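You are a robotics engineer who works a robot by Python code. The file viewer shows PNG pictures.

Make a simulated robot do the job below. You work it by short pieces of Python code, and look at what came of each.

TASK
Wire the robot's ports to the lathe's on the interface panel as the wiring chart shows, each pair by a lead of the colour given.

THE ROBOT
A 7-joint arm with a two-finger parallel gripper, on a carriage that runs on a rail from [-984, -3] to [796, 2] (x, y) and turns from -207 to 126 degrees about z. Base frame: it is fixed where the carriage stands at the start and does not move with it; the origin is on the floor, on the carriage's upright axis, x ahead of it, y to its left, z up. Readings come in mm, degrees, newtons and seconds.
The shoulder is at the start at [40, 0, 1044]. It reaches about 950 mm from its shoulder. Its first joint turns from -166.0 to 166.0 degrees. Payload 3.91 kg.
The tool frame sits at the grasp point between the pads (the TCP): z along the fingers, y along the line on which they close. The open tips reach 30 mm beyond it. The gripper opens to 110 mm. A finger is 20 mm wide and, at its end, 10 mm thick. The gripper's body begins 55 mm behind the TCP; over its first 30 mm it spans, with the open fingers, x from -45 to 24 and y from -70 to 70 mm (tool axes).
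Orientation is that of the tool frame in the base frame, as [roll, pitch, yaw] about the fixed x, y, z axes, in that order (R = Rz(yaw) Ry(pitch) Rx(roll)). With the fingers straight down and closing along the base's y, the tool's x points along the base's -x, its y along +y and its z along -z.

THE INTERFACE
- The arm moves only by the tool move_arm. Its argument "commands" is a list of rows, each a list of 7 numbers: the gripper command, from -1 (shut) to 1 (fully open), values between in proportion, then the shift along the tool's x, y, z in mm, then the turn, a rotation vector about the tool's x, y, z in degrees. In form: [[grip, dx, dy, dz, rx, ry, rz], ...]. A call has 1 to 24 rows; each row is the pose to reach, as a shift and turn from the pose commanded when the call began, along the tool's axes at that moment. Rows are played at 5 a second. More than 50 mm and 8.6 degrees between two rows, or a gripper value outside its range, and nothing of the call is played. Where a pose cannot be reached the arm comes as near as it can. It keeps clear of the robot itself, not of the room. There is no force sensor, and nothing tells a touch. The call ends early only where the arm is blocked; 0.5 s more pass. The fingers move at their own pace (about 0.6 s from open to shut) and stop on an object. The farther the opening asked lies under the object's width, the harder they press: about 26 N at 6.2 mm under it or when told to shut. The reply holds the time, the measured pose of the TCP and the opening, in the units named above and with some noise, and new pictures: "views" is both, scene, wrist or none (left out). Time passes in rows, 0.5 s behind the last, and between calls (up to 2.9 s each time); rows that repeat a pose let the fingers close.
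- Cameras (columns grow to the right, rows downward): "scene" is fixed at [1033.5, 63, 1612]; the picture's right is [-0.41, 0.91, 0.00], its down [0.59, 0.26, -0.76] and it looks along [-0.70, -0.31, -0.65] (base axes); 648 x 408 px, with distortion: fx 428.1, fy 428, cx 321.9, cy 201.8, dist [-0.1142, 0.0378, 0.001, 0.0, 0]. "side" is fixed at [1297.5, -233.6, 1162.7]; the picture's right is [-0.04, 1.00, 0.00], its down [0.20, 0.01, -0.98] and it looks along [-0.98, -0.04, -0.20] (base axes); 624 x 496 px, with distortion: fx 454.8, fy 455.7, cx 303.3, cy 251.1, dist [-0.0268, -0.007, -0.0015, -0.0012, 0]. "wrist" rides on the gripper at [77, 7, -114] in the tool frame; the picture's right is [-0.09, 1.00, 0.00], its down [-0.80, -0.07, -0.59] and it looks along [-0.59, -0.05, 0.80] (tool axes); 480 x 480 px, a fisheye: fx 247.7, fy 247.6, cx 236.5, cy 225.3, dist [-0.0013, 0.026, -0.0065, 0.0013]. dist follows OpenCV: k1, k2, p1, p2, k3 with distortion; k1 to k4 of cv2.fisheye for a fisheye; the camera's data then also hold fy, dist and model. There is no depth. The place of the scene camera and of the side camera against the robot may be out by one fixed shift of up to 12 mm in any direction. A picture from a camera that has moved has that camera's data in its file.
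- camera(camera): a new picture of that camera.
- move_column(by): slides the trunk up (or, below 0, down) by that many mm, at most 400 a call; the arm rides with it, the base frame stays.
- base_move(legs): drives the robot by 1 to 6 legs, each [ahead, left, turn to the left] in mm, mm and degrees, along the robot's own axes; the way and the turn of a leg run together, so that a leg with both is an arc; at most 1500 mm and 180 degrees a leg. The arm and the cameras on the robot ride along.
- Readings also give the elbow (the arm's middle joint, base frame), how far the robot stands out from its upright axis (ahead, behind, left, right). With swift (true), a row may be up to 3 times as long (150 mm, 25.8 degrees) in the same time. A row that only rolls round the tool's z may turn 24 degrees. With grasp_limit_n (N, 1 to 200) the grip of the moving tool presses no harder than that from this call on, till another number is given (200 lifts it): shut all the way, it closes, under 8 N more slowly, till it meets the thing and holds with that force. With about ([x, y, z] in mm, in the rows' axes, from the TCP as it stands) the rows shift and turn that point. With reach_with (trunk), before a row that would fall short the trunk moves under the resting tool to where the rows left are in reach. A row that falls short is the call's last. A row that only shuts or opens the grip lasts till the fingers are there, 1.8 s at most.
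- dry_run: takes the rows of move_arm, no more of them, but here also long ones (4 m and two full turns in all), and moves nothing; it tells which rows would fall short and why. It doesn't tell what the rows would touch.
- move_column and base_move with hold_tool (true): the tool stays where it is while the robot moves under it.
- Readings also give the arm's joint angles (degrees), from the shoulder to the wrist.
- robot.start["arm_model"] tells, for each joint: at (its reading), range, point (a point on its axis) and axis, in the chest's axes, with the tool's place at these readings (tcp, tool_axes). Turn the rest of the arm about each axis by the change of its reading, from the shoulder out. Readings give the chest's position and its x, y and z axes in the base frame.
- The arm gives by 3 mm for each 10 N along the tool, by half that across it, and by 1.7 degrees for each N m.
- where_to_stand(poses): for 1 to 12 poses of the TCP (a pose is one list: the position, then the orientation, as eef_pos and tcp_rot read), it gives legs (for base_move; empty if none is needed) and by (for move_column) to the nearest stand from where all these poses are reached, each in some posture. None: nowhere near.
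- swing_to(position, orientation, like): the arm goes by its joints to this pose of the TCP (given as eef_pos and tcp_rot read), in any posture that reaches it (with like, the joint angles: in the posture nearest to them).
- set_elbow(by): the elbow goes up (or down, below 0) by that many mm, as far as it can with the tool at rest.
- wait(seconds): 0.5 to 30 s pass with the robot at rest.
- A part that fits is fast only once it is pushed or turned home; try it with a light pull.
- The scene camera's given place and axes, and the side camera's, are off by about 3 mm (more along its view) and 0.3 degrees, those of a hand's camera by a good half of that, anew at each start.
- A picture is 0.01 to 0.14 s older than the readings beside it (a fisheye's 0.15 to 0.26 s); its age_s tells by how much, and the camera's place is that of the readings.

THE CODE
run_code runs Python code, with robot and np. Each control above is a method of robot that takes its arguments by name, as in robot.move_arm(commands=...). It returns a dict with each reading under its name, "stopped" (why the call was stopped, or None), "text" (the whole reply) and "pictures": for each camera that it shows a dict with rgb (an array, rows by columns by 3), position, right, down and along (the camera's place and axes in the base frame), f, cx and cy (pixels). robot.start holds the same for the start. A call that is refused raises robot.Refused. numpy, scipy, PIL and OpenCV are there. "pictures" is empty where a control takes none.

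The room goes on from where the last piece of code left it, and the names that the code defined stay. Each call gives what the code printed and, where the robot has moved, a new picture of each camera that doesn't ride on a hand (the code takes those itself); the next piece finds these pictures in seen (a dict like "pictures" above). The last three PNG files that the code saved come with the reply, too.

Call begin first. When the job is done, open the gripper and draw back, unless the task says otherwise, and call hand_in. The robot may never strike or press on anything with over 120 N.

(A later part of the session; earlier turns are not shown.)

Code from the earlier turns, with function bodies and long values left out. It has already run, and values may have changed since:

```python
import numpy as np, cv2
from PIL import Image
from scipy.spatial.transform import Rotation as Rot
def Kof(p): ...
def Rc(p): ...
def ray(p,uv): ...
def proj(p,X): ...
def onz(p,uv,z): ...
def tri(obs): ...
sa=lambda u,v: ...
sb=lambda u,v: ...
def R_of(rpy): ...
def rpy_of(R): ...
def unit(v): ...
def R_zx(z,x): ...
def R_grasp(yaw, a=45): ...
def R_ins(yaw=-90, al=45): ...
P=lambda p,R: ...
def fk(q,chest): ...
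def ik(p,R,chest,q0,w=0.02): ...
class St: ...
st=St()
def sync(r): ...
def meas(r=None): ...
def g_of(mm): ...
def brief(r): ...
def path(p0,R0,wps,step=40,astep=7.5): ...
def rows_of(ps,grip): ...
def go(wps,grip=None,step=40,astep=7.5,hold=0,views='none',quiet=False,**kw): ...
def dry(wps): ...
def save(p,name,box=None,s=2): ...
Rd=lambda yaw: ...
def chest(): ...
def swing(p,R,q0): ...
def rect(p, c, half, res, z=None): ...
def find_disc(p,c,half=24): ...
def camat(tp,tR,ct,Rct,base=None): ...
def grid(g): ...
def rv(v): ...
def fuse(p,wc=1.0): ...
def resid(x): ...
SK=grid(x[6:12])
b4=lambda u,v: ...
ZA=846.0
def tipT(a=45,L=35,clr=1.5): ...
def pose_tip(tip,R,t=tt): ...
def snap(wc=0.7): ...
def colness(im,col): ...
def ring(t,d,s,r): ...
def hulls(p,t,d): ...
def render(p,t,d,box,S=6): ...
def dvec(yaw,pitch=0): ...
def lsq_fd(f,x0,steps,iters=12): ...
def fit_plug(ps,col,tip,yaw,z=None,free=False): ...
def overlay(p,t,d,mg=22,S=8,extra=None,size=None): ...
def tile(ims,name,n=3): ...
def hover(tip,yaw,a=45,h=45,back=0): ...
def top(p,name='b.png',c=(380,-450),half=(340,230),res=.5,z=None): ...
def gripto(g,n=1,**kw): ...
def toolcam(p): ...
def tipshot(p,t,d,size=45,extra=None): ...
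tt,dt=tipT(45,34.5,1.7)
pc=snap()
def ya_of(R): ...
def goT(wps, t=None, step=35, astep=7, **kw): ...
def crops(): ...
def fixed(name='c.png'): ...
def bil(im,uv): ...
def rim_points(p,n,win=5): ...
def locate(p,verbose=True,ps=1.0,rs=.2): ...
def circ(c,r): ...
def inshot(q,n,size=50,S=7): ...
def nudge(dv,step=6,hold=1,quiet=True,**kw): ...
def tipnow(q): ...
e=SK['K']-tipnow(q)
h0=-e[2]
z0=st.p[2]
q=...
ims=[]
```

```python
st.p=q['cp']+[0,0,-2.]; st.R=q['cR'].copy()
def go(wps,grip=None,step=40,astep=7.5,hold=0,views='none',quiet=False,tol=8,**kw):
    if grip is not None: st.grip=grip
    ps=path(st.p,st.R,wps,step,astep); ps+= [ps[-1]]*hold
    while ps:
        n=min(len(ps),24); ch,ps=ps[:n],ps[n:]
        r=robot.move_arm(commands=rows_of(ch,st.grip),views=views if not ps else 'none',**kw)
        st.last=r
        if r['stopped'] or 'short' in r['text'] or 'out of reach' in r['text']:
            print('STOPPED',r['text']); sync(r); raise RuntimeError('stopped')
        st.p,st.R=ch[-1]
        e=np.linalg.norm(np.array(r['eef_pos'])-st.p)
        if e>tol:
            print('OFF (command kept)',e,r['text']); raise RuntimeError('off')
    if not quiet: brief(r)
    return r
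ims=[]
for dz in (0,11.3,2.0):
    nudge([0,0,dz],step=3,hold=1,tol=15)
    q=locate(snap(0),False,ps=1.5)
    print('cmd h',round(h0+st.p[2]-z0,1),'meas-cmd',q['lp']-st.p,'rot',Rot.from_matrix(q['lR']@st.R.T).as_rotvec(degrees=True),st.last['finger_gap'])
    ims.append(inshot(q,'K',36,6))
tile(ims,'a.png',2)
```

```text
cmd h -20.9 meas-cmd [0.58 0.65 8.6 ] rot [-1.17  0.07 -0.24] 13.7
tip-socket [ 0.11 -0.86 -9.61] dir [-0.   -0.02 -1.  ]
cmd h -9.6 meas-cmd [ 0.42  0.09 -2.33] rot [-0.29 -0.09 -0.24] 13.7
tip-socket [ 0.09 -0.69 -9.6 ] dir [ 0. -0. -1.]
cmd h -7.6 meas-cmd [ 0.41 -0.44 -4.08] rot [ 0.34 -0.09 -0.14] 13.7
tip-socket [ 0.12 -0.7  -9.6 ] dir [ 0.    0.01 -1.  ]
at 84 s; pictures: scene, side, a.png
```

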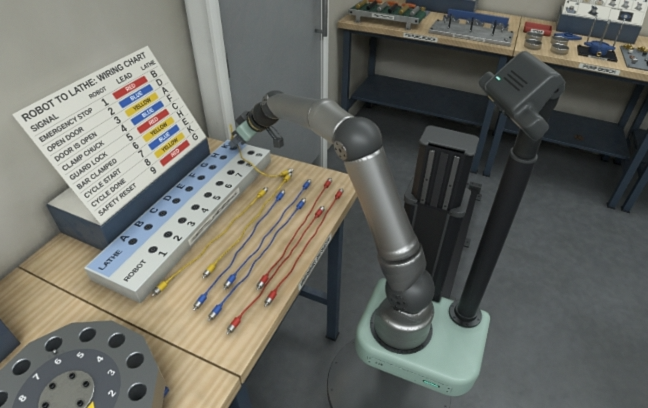

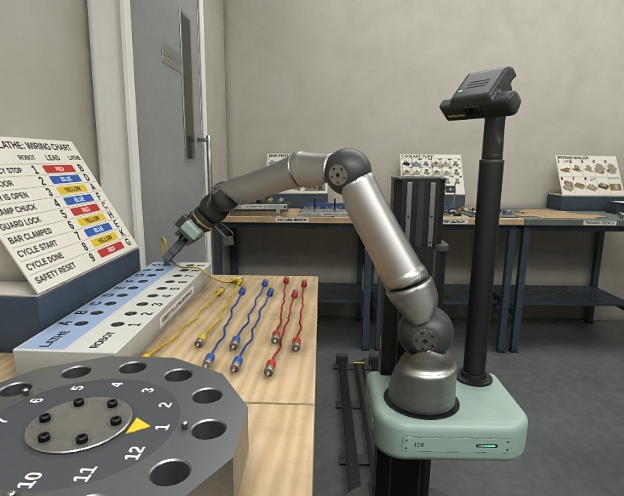

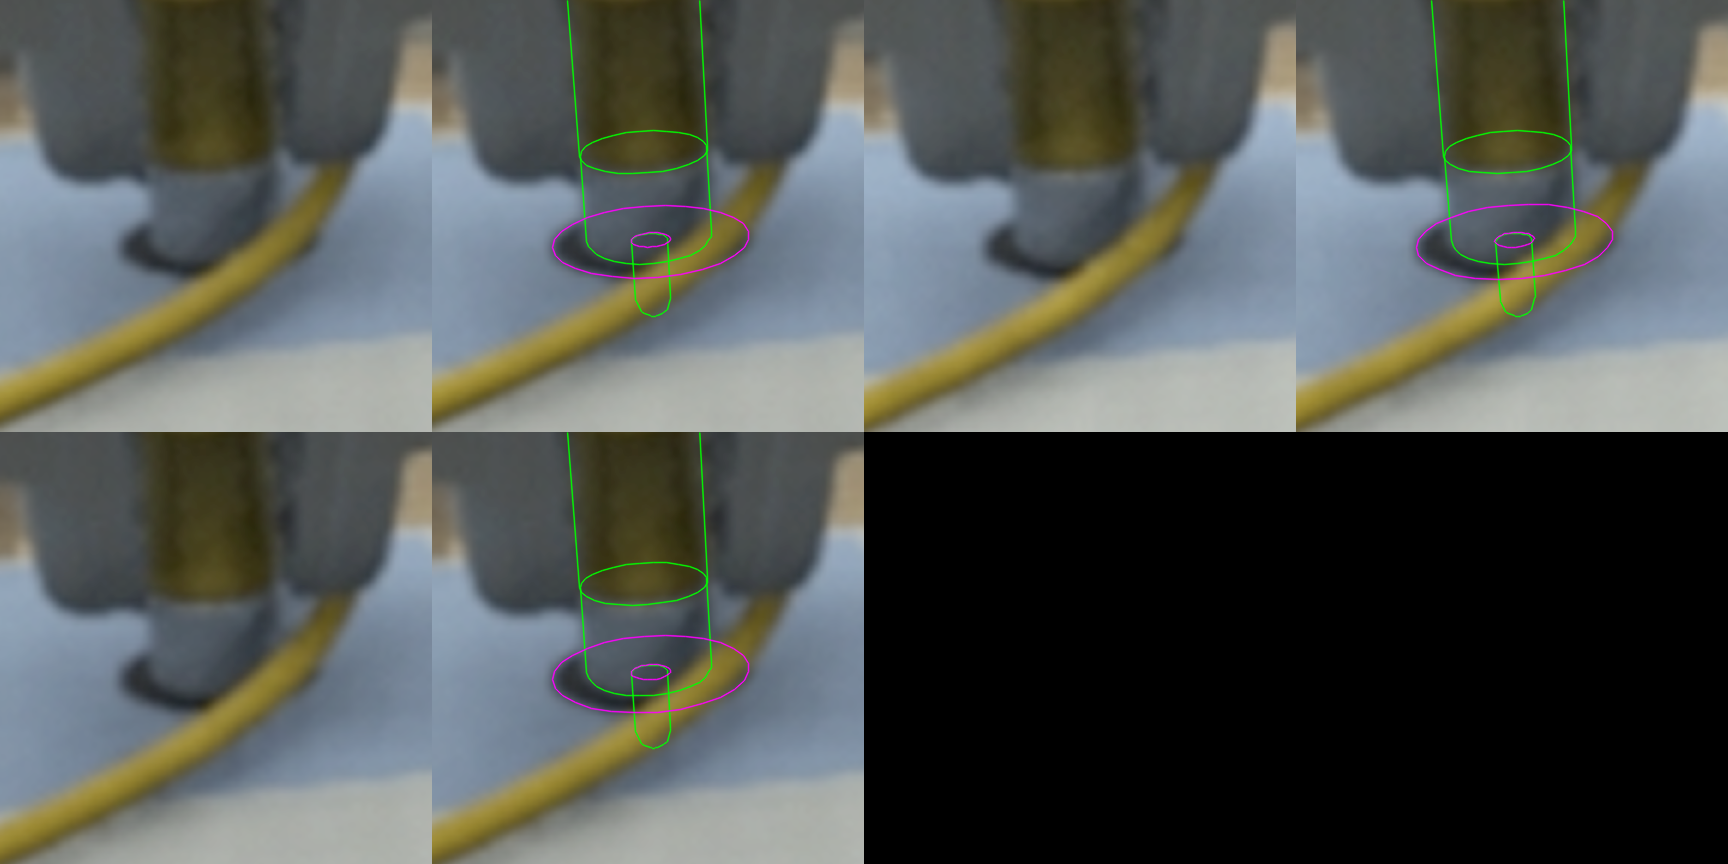

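```python
nudge([0,0,-2.2],step=3,hold=0)
gripto(g_of(24),2)
go([(st.p-st.R[:,2]*45,st.R,12),(st.p-st.R[:,2]*110,st.R,25)],hold=1)
p=snap(); save(p,'a.png')
goT([([190,-500,985],120,10),([170,-470,975],140,25)],hold=2)
p=snap(); top(p,'b.png',c=(200,-510),half=(180,180),res=.35)
A,B=fixed()
```

```text
t 86.9 pos [119.7, -539.8, 1001.3] rot [179.7, 44.9, 89.4] gap 23.7 q [102.0, 10.2, -21.9, 90.0, 37.2, 46.2, -49.9] chest [316.8, 0.8, 800.8] stop None
t 90.0 pos [199.8, -493.1, 1010.8] rot [179.8, -25.1, 139.8] gap 23.7 q [86.3, 27.8, -23.0, 57.9, -13.0, 106.0, -70.2] chest [316.8, 0.9, 800.8] stop None
at 90 s; pictures: scene, side, a.png, b.png, c.png
```

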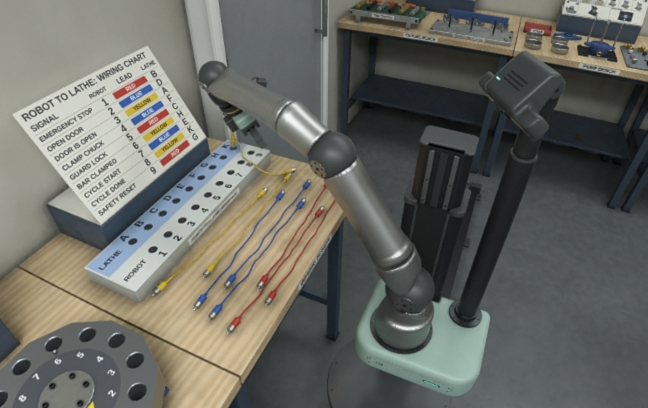

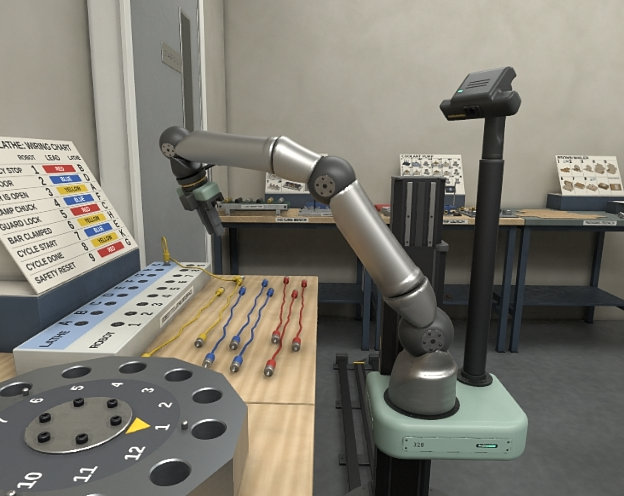

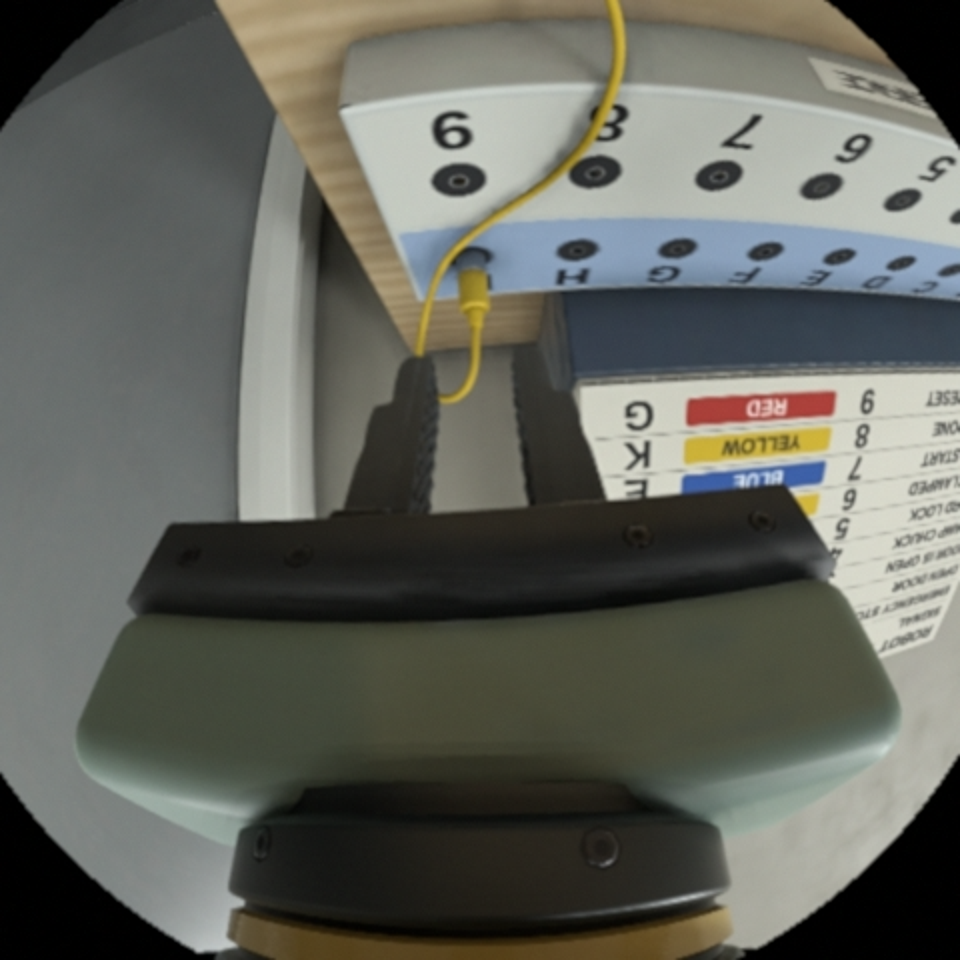

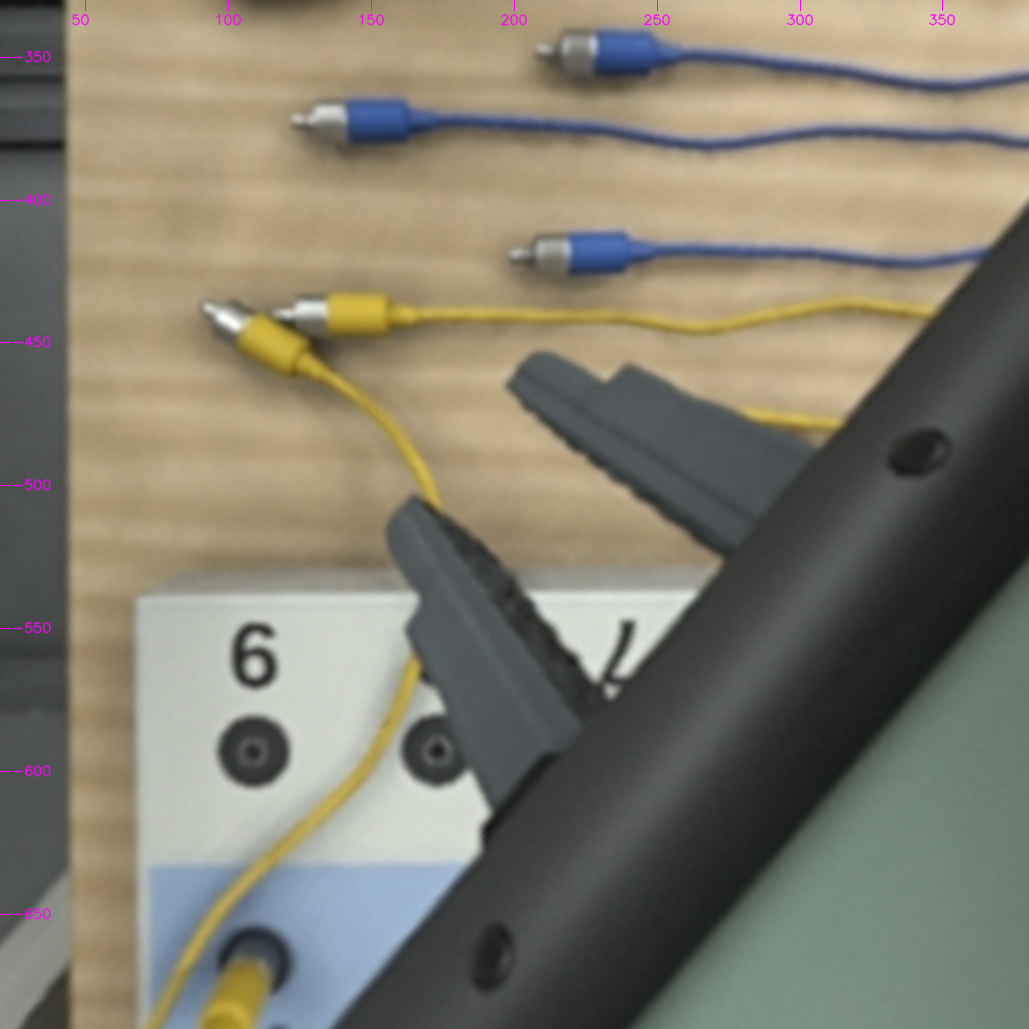

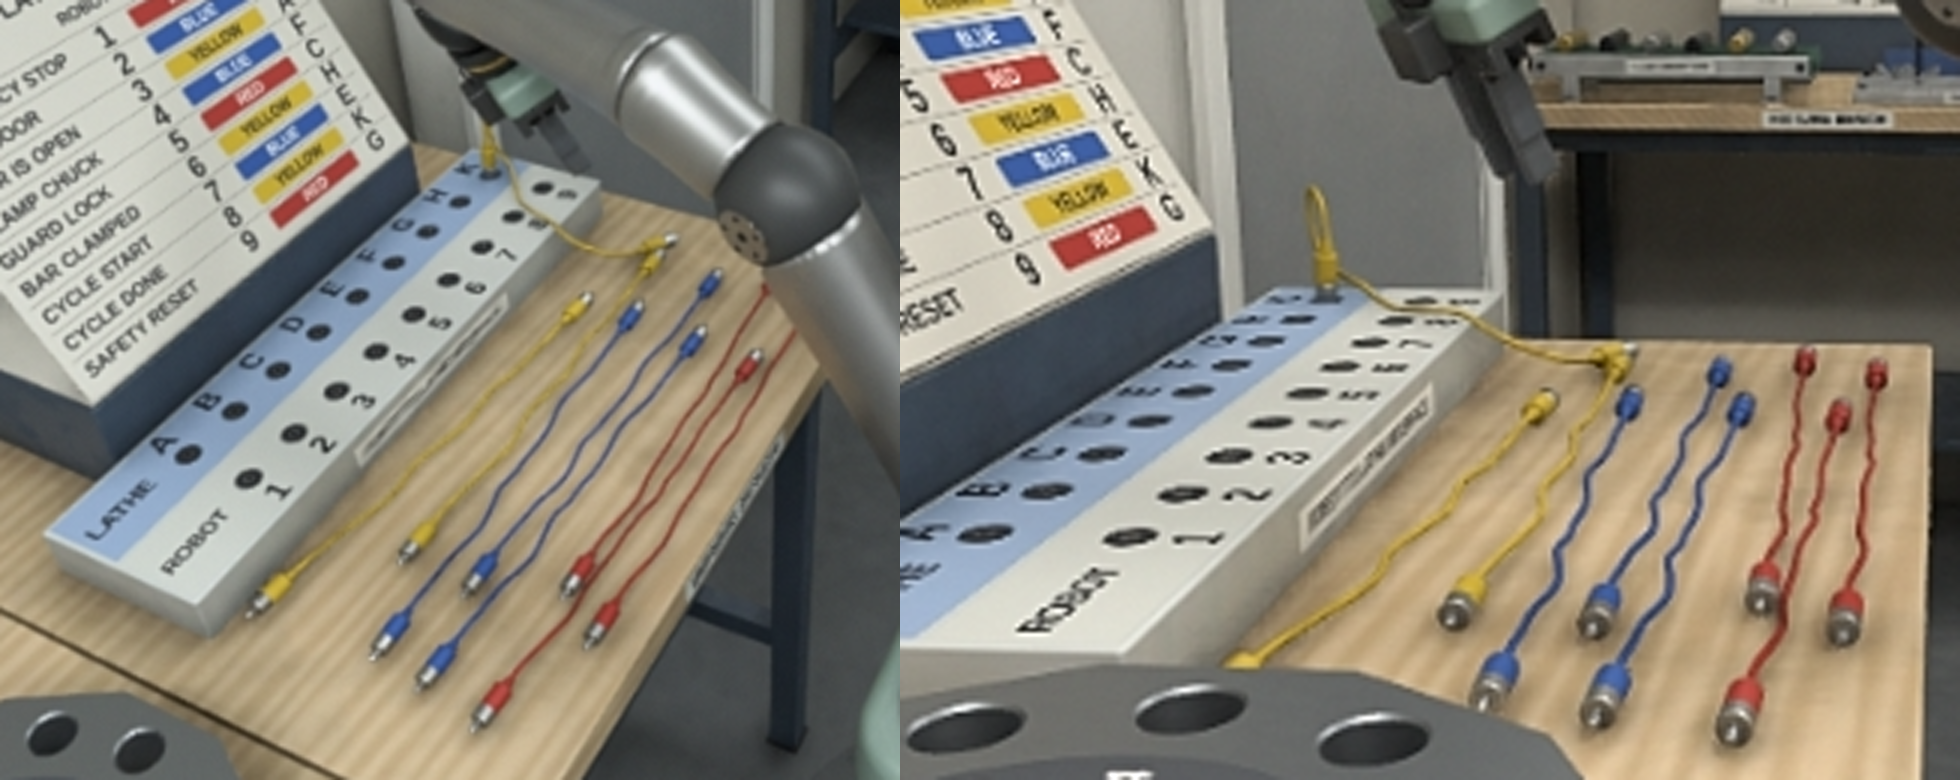

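```python
def fit_hand(p,col,t0,d):
    c=toolcam(p); H=hulls(c,t0,d); a=H['body']; m=proj(c,t0-d*20)
    box=[int(a[:,0].min())-3,int(m[1])-14,int(a[:,0].max())+4,int(m[1])+10]
    obs_=colness(p['rgb'][box[1]:box[3],box[0]:box[2]],col).astype(np.float32)
    f=lambda x:(render(c,t0+d*x[0]+[0,x[1],0],d,box)-obs_).ravel()
    x,r=lsq_fd(f,[0,0],[.4,.4]); return x
def look(col,tip,yaw,a=45,h=40,z=None,back=8,via=[],gap=60):
    z=ZA if z is None else z
    st.tt,st.dt=tipT(a,34.5,1.6)
    goT(via+[(np.array([tip[0],tip[1],z+h])-dvec(yaw)*back,yaw,a)],hold=2,grip=g_of(gap))
    p=snap(); t,yw,d,e=fit_plug(p,col,tip,yaw,z); print('plug',t,round(yw,1),'err',round(e,1))
    return p,t,yw
def fingers(t,yw,a,gap):
    R=R_grasp(yw,a); p=t-R@tipT(a,34.5,1.6)[0]; out=[]
    for s in (1,-1):
        out.append(np.array([p+R@np.array(v) for v in [(-10,s*gap/2,17),(-10,s*(gap/2+10),17),(3,s*(gap/2+10),30),(3,s*gap/2,30)]]))
    return out
def grab(col,t,yw,a=45,gap=26,lift=25,clr=1.6):
    st.tt,st.dt=tipT(a,34.5,clr); st.col=col; st.a=a
    goT([(t+[0,0,22],yw,a)],grip=g_of(gap),hold=2,quiet=True)
    p=snap(1); e=(t+[0,0,22])-(p['fp']+p['fR']@st.tt)
    t2,yw2,_,er=fit_plug(p,col,t,yw,t[2])
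    if np.linalg.norm(t2-t)<3: e[:2]+=(t2-t)[:2]*.7
    nudge(e+[0,0,-22],step=8,hold=2)
    pa=snap(0); r=gripto(-1,2); pb=snap(0); pb2=snap(0)
    zs=[(x['fp']+x['fR']@st.tt)[2] for x in (pa,pb,pb2)]
    Rm=Rot.from_matrix([x['fR'] for x in (pa,pb,pb2)]).mean().as_matrix()
    up=Rm.T@[0,0,1.]; up[1]=0; up=unit(up); d=unit(st.dt-up*(st.dt@up))
    t0=st.tt+up*(t[2]-np.mean(zs))
    xb=fit_hand(pb,col,t0,d)
    nudge([0,0,lift],step=10,hold=2); pc=snap(); xc=fit_hand(pc,col,t0,d)
    print('gap',r['finger_gap'],st.last['finger_gap'],'z',np.round(zs,1),'corr',e,'hand fit',xb,xc)
    st.tt=t0+d*xc[0]; st.dt=d; st.ref=xc[0]
    tile([tipshot(toolcam(x),st.tt,st.dt) for x in (pa,pb,pc)],'a.png')
    return r['finger_gap']
print(fit_hand(pc,'y',tt,dt))
p,t,yw=look('y',(115,-440),180)
Image.fromarray(overlay(p,t,dvec(yw),mg=35,S=6,extra=fingers(t,yw,45,24))).save('b.png')
```

```text
[-1.48 -0.39]
t 91.9 pos [173.6, -439.9, 906.7] rot [179.6, -44.9, 179.9] gap 59.7 q [75.8, 10.4, -21.7, 105.1, -45.0, 67.0, -77.8] chest [316.8, 0.8, 800.8] stop None
plug [ 116.13 -439.82  846.  ] 179.8 err 118.0
at 92 s; pictures: scene, side, b.png
```

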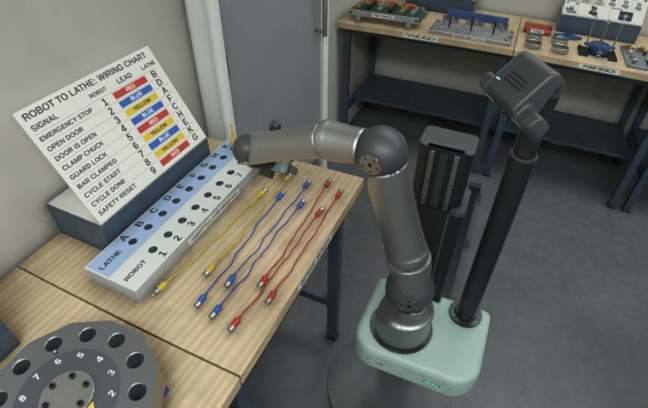

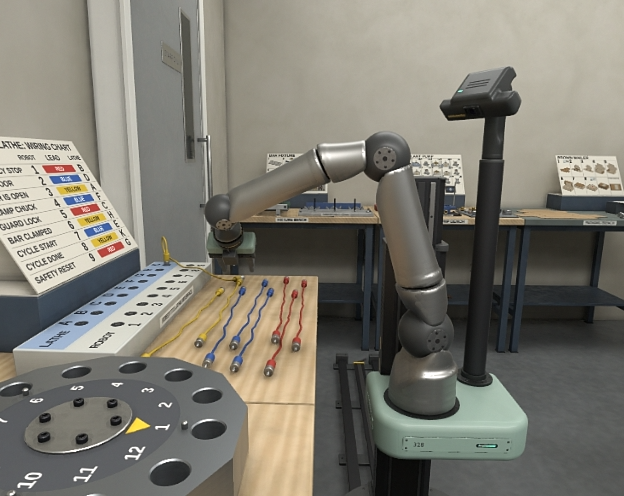

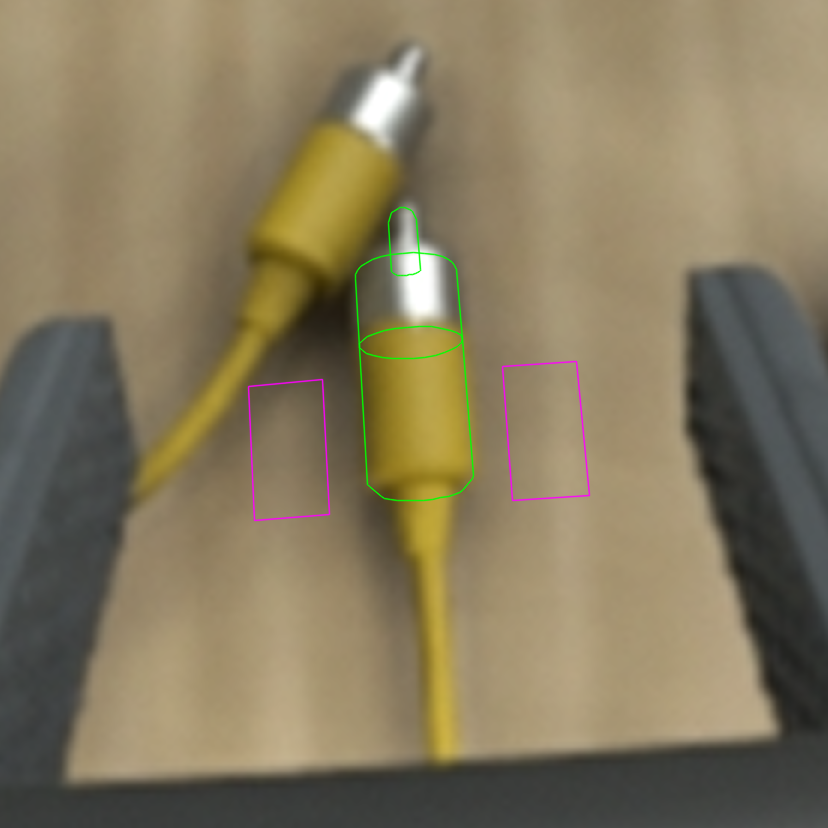

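```python
def align(n,hs=(12,3)):
    for h in hs:
        q=locate(snap(),False); e=SK[n]+[0,0,h]-tipnow(q)
        nudge(e,step=8,hold=2)
    q=locate(snap()); x=fit_hand(q,st.col,st.tt,st.dt); print('hand fit now',x)
    e=SK[n]-tipnow(q); e[2]=0
    st.q=q; return q
def show(q,n,name='a.png'):
    Image.fromarray(inshot(q,n,45,8)).save(name)
grab('y',t,yw,gap=23)
goT([([150,-440,925],175,40),([250,-470,940],110,10),([287,-540,935],90,-35),(SK['6']+[0,0,25],90,-45)],hold=2)
q=align('6'); show(q,'6','b.png'); A,B=fixed()
```

```text
gap 13.8 13.8 z [845.4 845.4 845.4] corr [-1.18 -0.63  1.  ] hand fit [ 0.19 -0.17] [ 0.04 -0.19]
t 101.8 pos [288.3, -554.0, 957.4] rot [179.6, 45.0, 89.6] gap 13.8 q [76.4, 3.9, -24.4, 104.5, 19.0, 28.6, -23.1] chest [316.8, 0.8, 801.0] stop None
loc 23456789ABCDEGHK 531 d [ 0.28 -0.55 -0.37 -0.15 -0.11  0.08 -0.16] mad 0.09
hand fit now [-0.09 -0.07]
tip-socket [ 0.32 -0.2   4.07] dir [ 0.01 -0.   -1.  ]
at 104 s; pictures: scene, side, a.png, b.png, c.png
```

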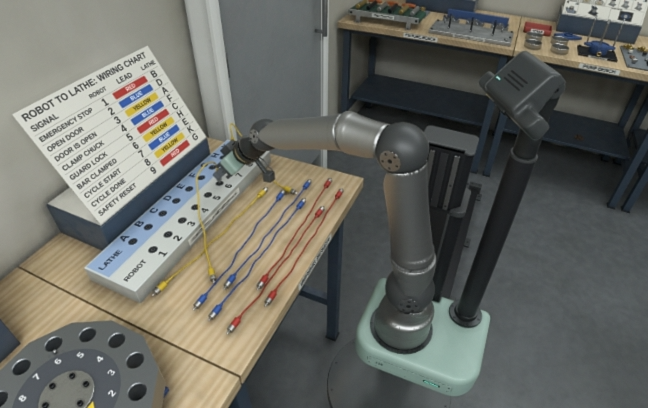

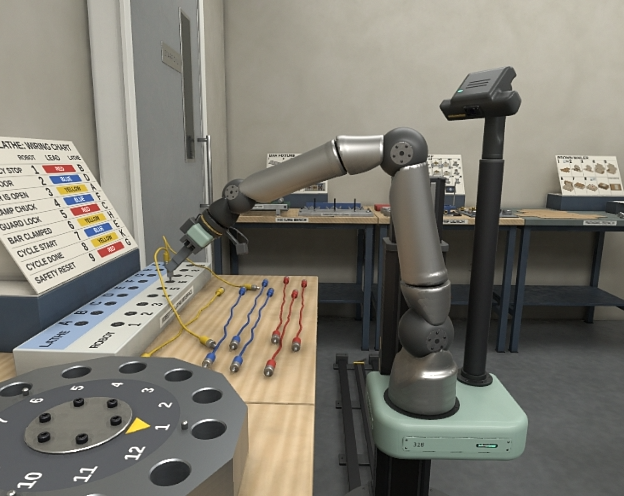

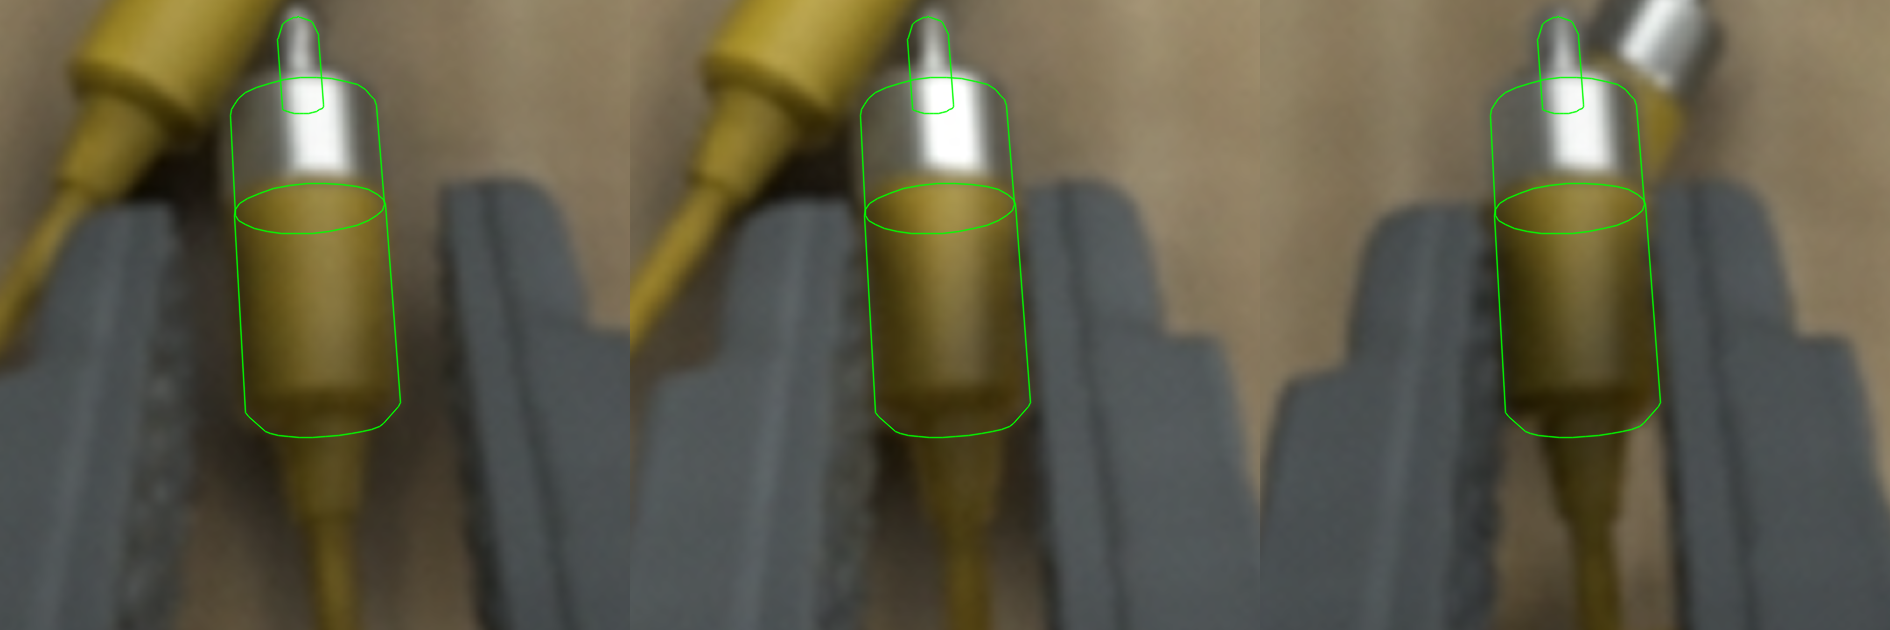

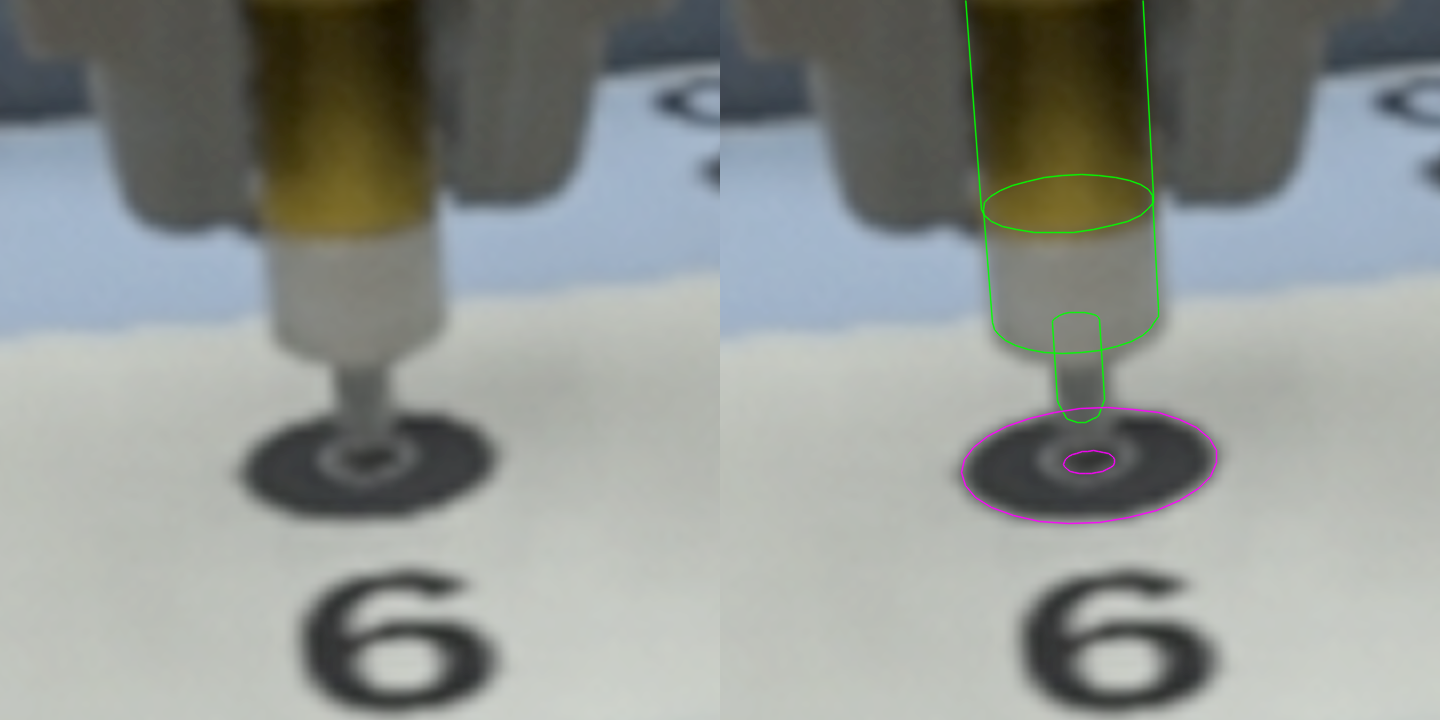

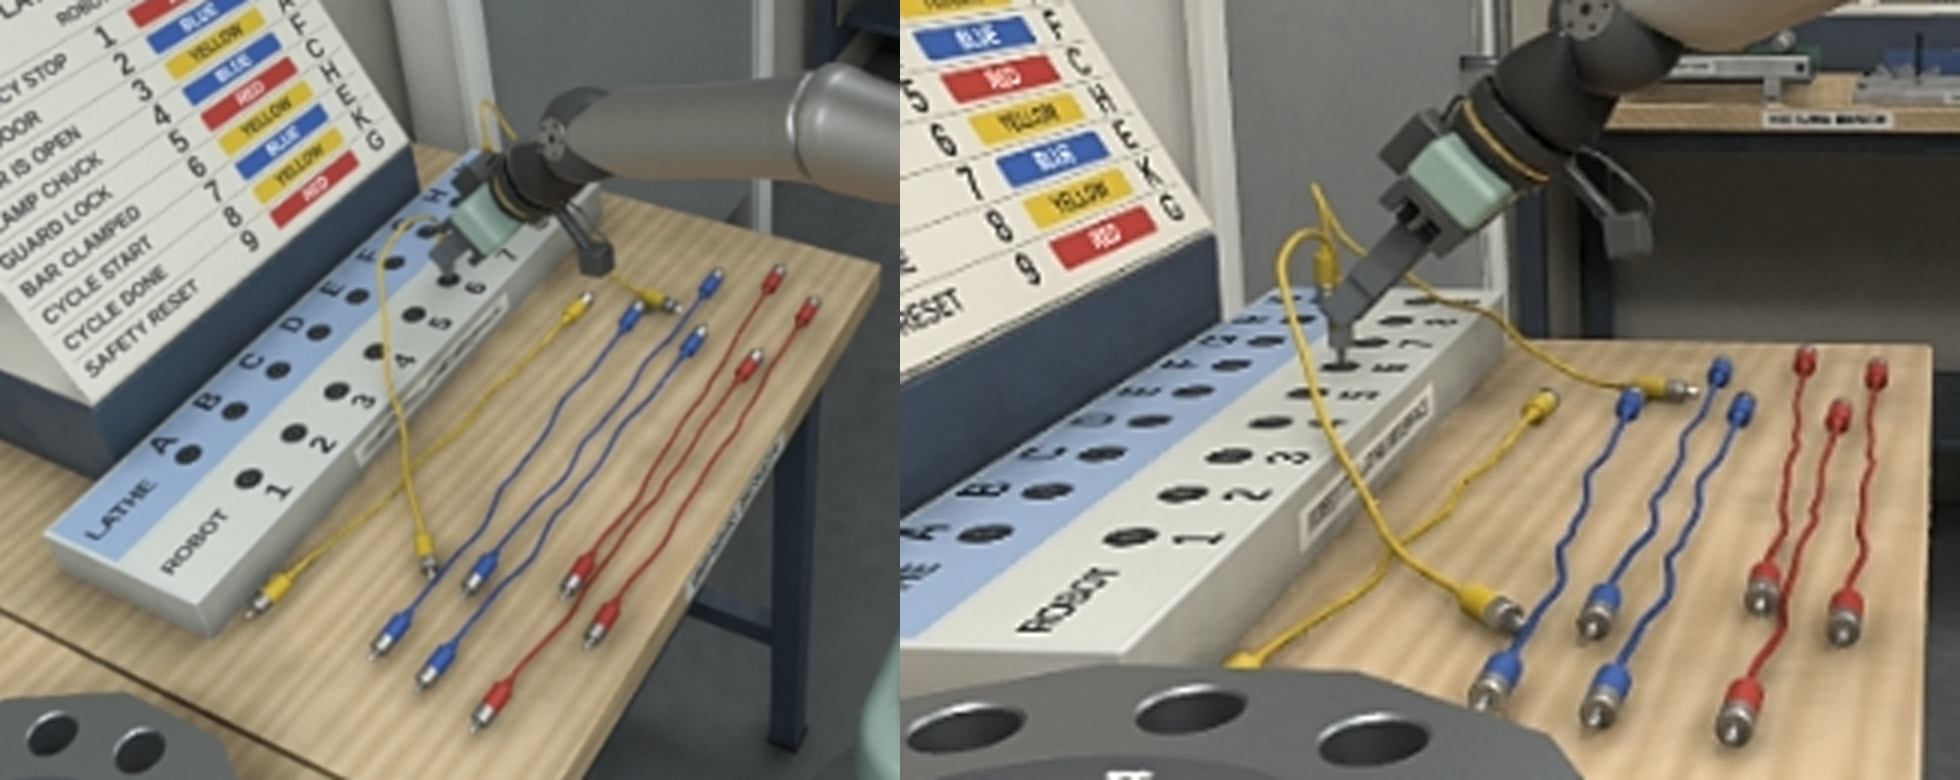

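```python
def press(n,bias=(0,0),release=True,rgap=24,back=110):
    q=st.q; e=SK[n]-tipnow(q); h0=-e[2]; z0=st.p[2]; ims=[]
    nudge([e[0]+bias[0],e[1]+bias[1],0],hold=0)
    def to(h,step=2):
        nudge([0,0,h-(h0+st.p[2]-z0)],step=step,hold=1,tol=20)
        q=locate(snap(0),False,ps=1.5); x=fit_hand(q,st.col,st.tt,st.dt); d=tipnow(q)-SK[n]
        real=d[2]-x[0]
        print(f'cmd {h:.1f} tip',d,'hand',x,'real %.1f'%real,'rot',Rot.from_matrix(q['lR']@st.R.T).as_rotvec(degrees=True),st.last['finger_gap'])
        import io,contextlib
        with contextlib.redirect_stdout(io.StringIO()): ims.append(inshot(q,n,36,6))
        return real,d[2]
    r1,_=to(-6.5,1.5)
    if r1>-1.6:
        print('not entering'); to(3); tile(ims,'b.png',2); st.q=locate(snap(),False); return False
    r2,_=to(-17); r3,d3=to(-20)
    if r3-r2<-.4:
        r2=r3; r3,d3=to(-22.5)
    if r3>-7.8 or r3-r2<-.5:
        print('not home?'); to(d3); tile(ims,'b.png',2); return False
    r4,_=to(d3+2,4)
    tile(ims,'b.png',2)
    nudge([0,0,-2.2],step=3,hold=0)
    if r4-r3>.6: print('came out'); return False
    print('SEATED',n)
    if release: letgo(rgap,back)
    return True
def letgo(rgap=24,back=110):
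    gripto(g_of(rgap),2)
    go([(st.p-st.R[:,2]*45,st.R,12),(st.p-st.R[:,2]*back,st.R,25)],hold=1,quiet=True)
if press('6'):
    p=snap(); save(p,'a.png')
    goT([([420,-470,990],60,0),([490,-430,930],25,40)],hold=2,grip=g_of(70))
    p=snap(); top(p,'c.png',c=(480,-470),half=(180,160),res=.35)
```

```text
cmd -6.5 tip [ 0.09 -0.26 -3.01] hand [-0.28 -0.12] real -2.7 rot [-0.6  -0.33  0.03] 13.8
cmd -17.0 tip [ 0.11 -0.5  -8.52] hand [-0.27 -0.11] real -8.2 rot [-1.14 -0.37  0.01] 13.8
cmd -20.0 tip [ 0.11 -0.59 -8.53] hand [-0.22 -0.16] real -8.3 rot [-1.57 -0.4  -0.02] 13.8
cmd -6.5 tip [ 0.1  -0.51 -8.59] hand [-0.21 -0.17] real -8.4 rot [-0.16 -0.33 -0.01] 13.8
SEATED 6
t 116.7 pos [447.9, -450.5, 955.3] rot [179.8, -40.2, 24.8] gap 70.1 q [84.3, 17.2, -11.4, 85.6, 37.8, 98.9, 58.1] chest [317.0, 1.6, 799.8] stop None
at 117 s; pictures: scene, side, b.png, a.png, c.png
```

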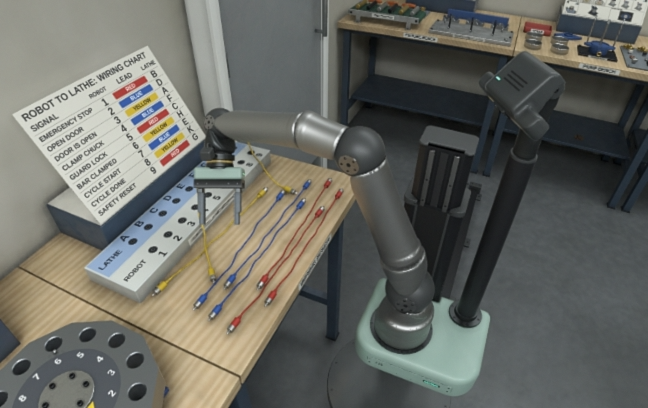

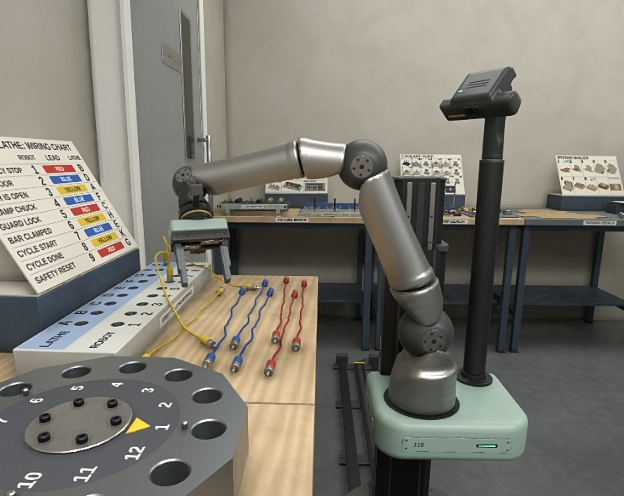

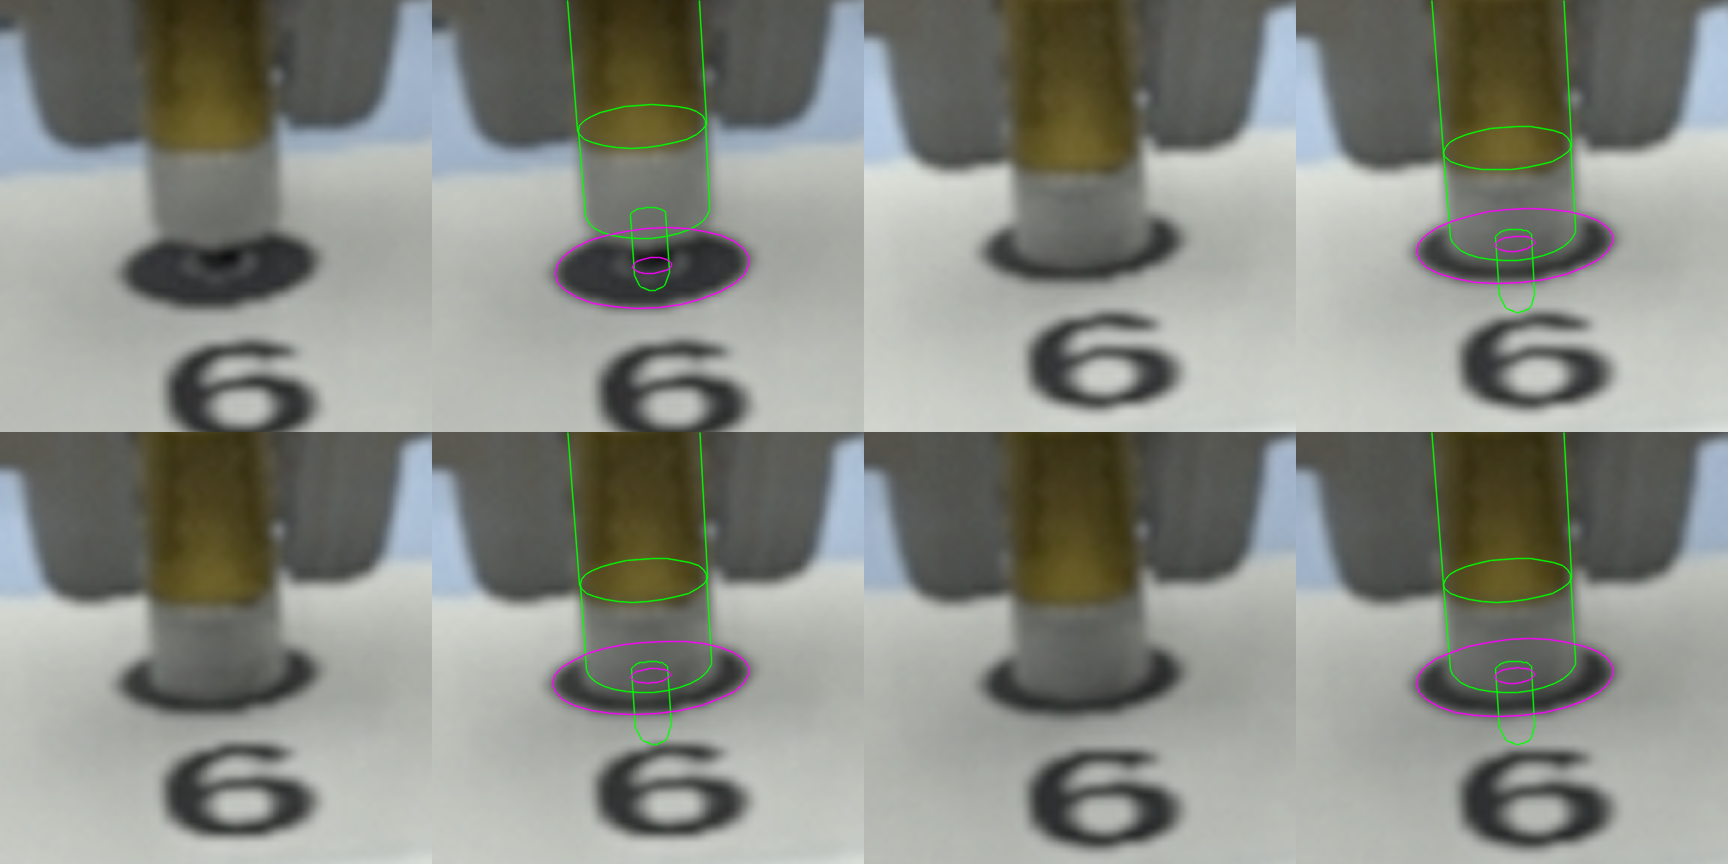

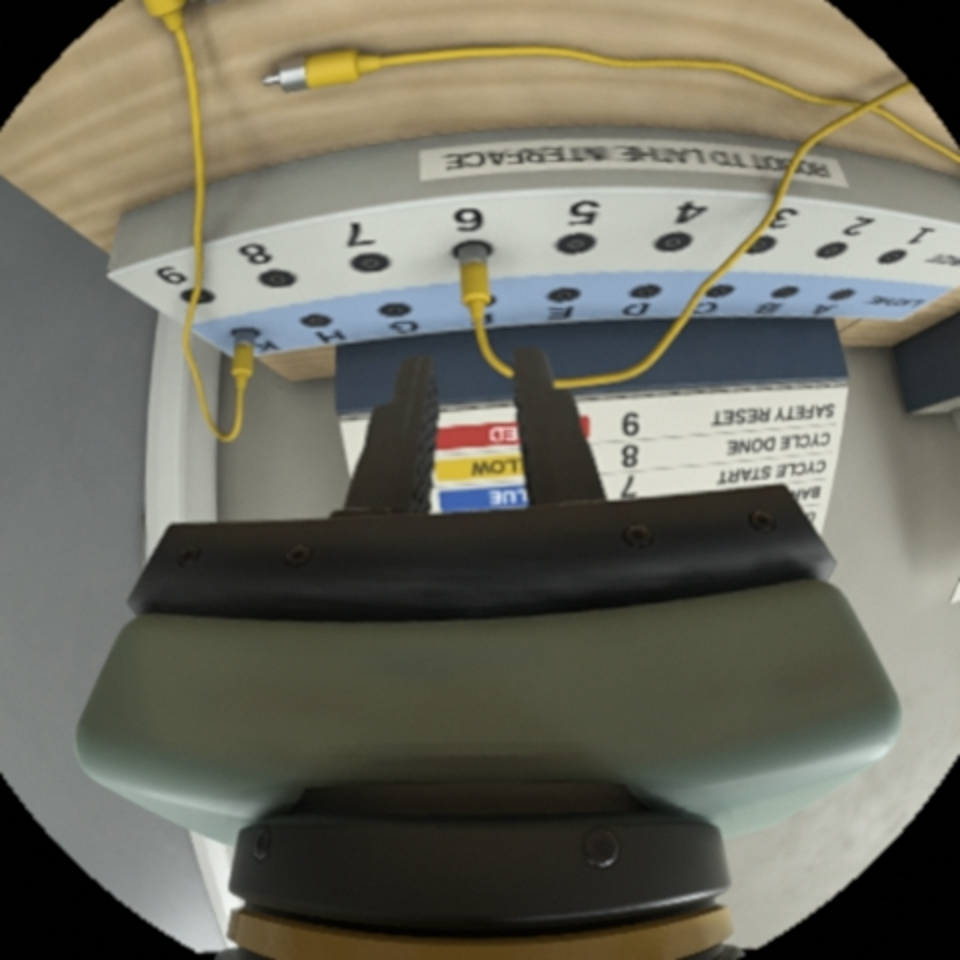

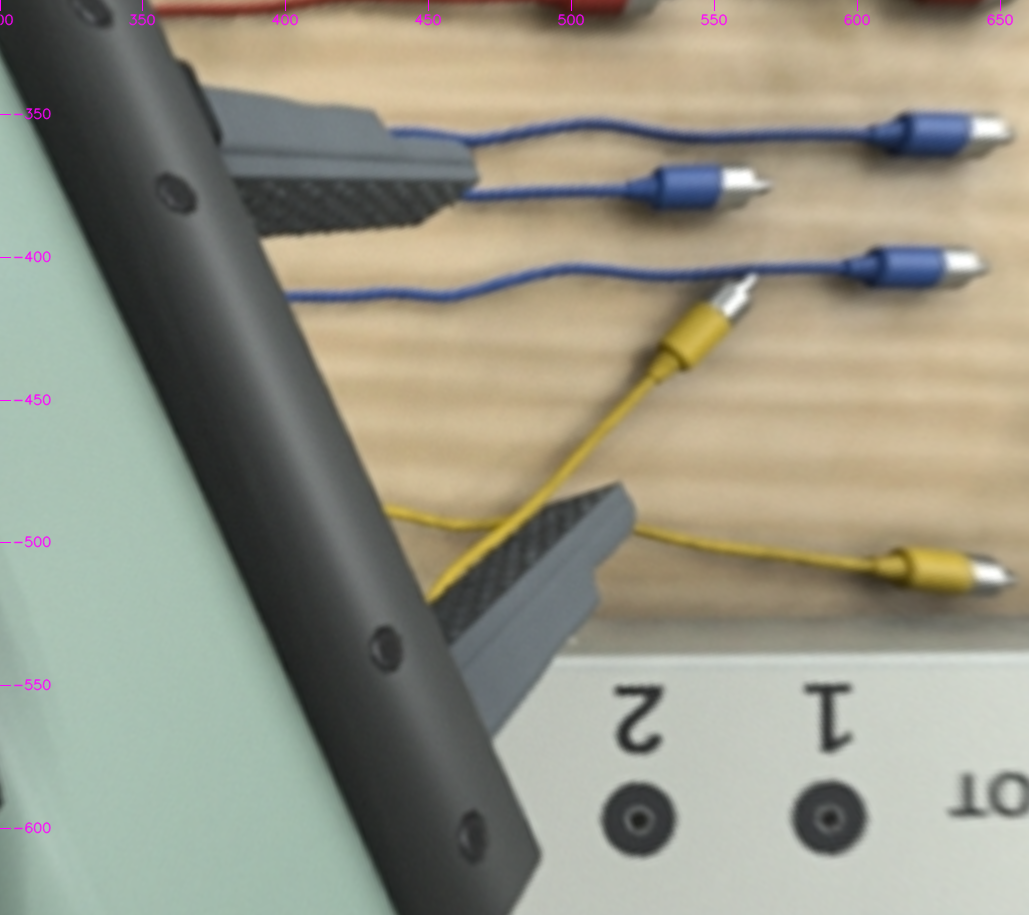

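```python
ZA=846.4
p,t,yw=look('y',(564,-406),46,a=42,h=35)
Image.fromarray(overlay(p,t,dvec(yw),mg=35,S=6,extra=fingers(t,yw,42,26))).save('b.png')
grab('y',t,yw,a=42)
goT([([520,-430,930],50,25),([420,-470,980],70,-30),([300,-480,1000],90,-48),([200,-530,990],100,-48)],hold=1)
A,B=fixed('c.png')
```

```text
t 117.9 pos [528.2, -446.2, 903.2] rot [-179.8, -42.3, 46.0] gap 59.8 q [78.0, 25.4, -5.8, 82.4, 34.2, 101.0, 48.0] chest [317.0, 1.6, 799.8] stop None
plug [ 563.9  -407.26  846.4 ] 45.2 err 8.1
gap 13.4 13.4 z [845.7 845.8 845.8] corr [-1.43  0.49  0.58] hand fit [ 0.06 -0.17] [ 0.15 -0.12]
t 126.4 pos [196.7, -507.6, 1035.9] rot [179.9, 47.9, 99.5] gap 13.4 q [54.2, 1.2, -64.0, 96.6, 38.7, 48.3, -54.5] chest [317.0, 1.6, 800.0] stop None
at 127 s; pictures: scene, side, b.png, a.png, c.png
```

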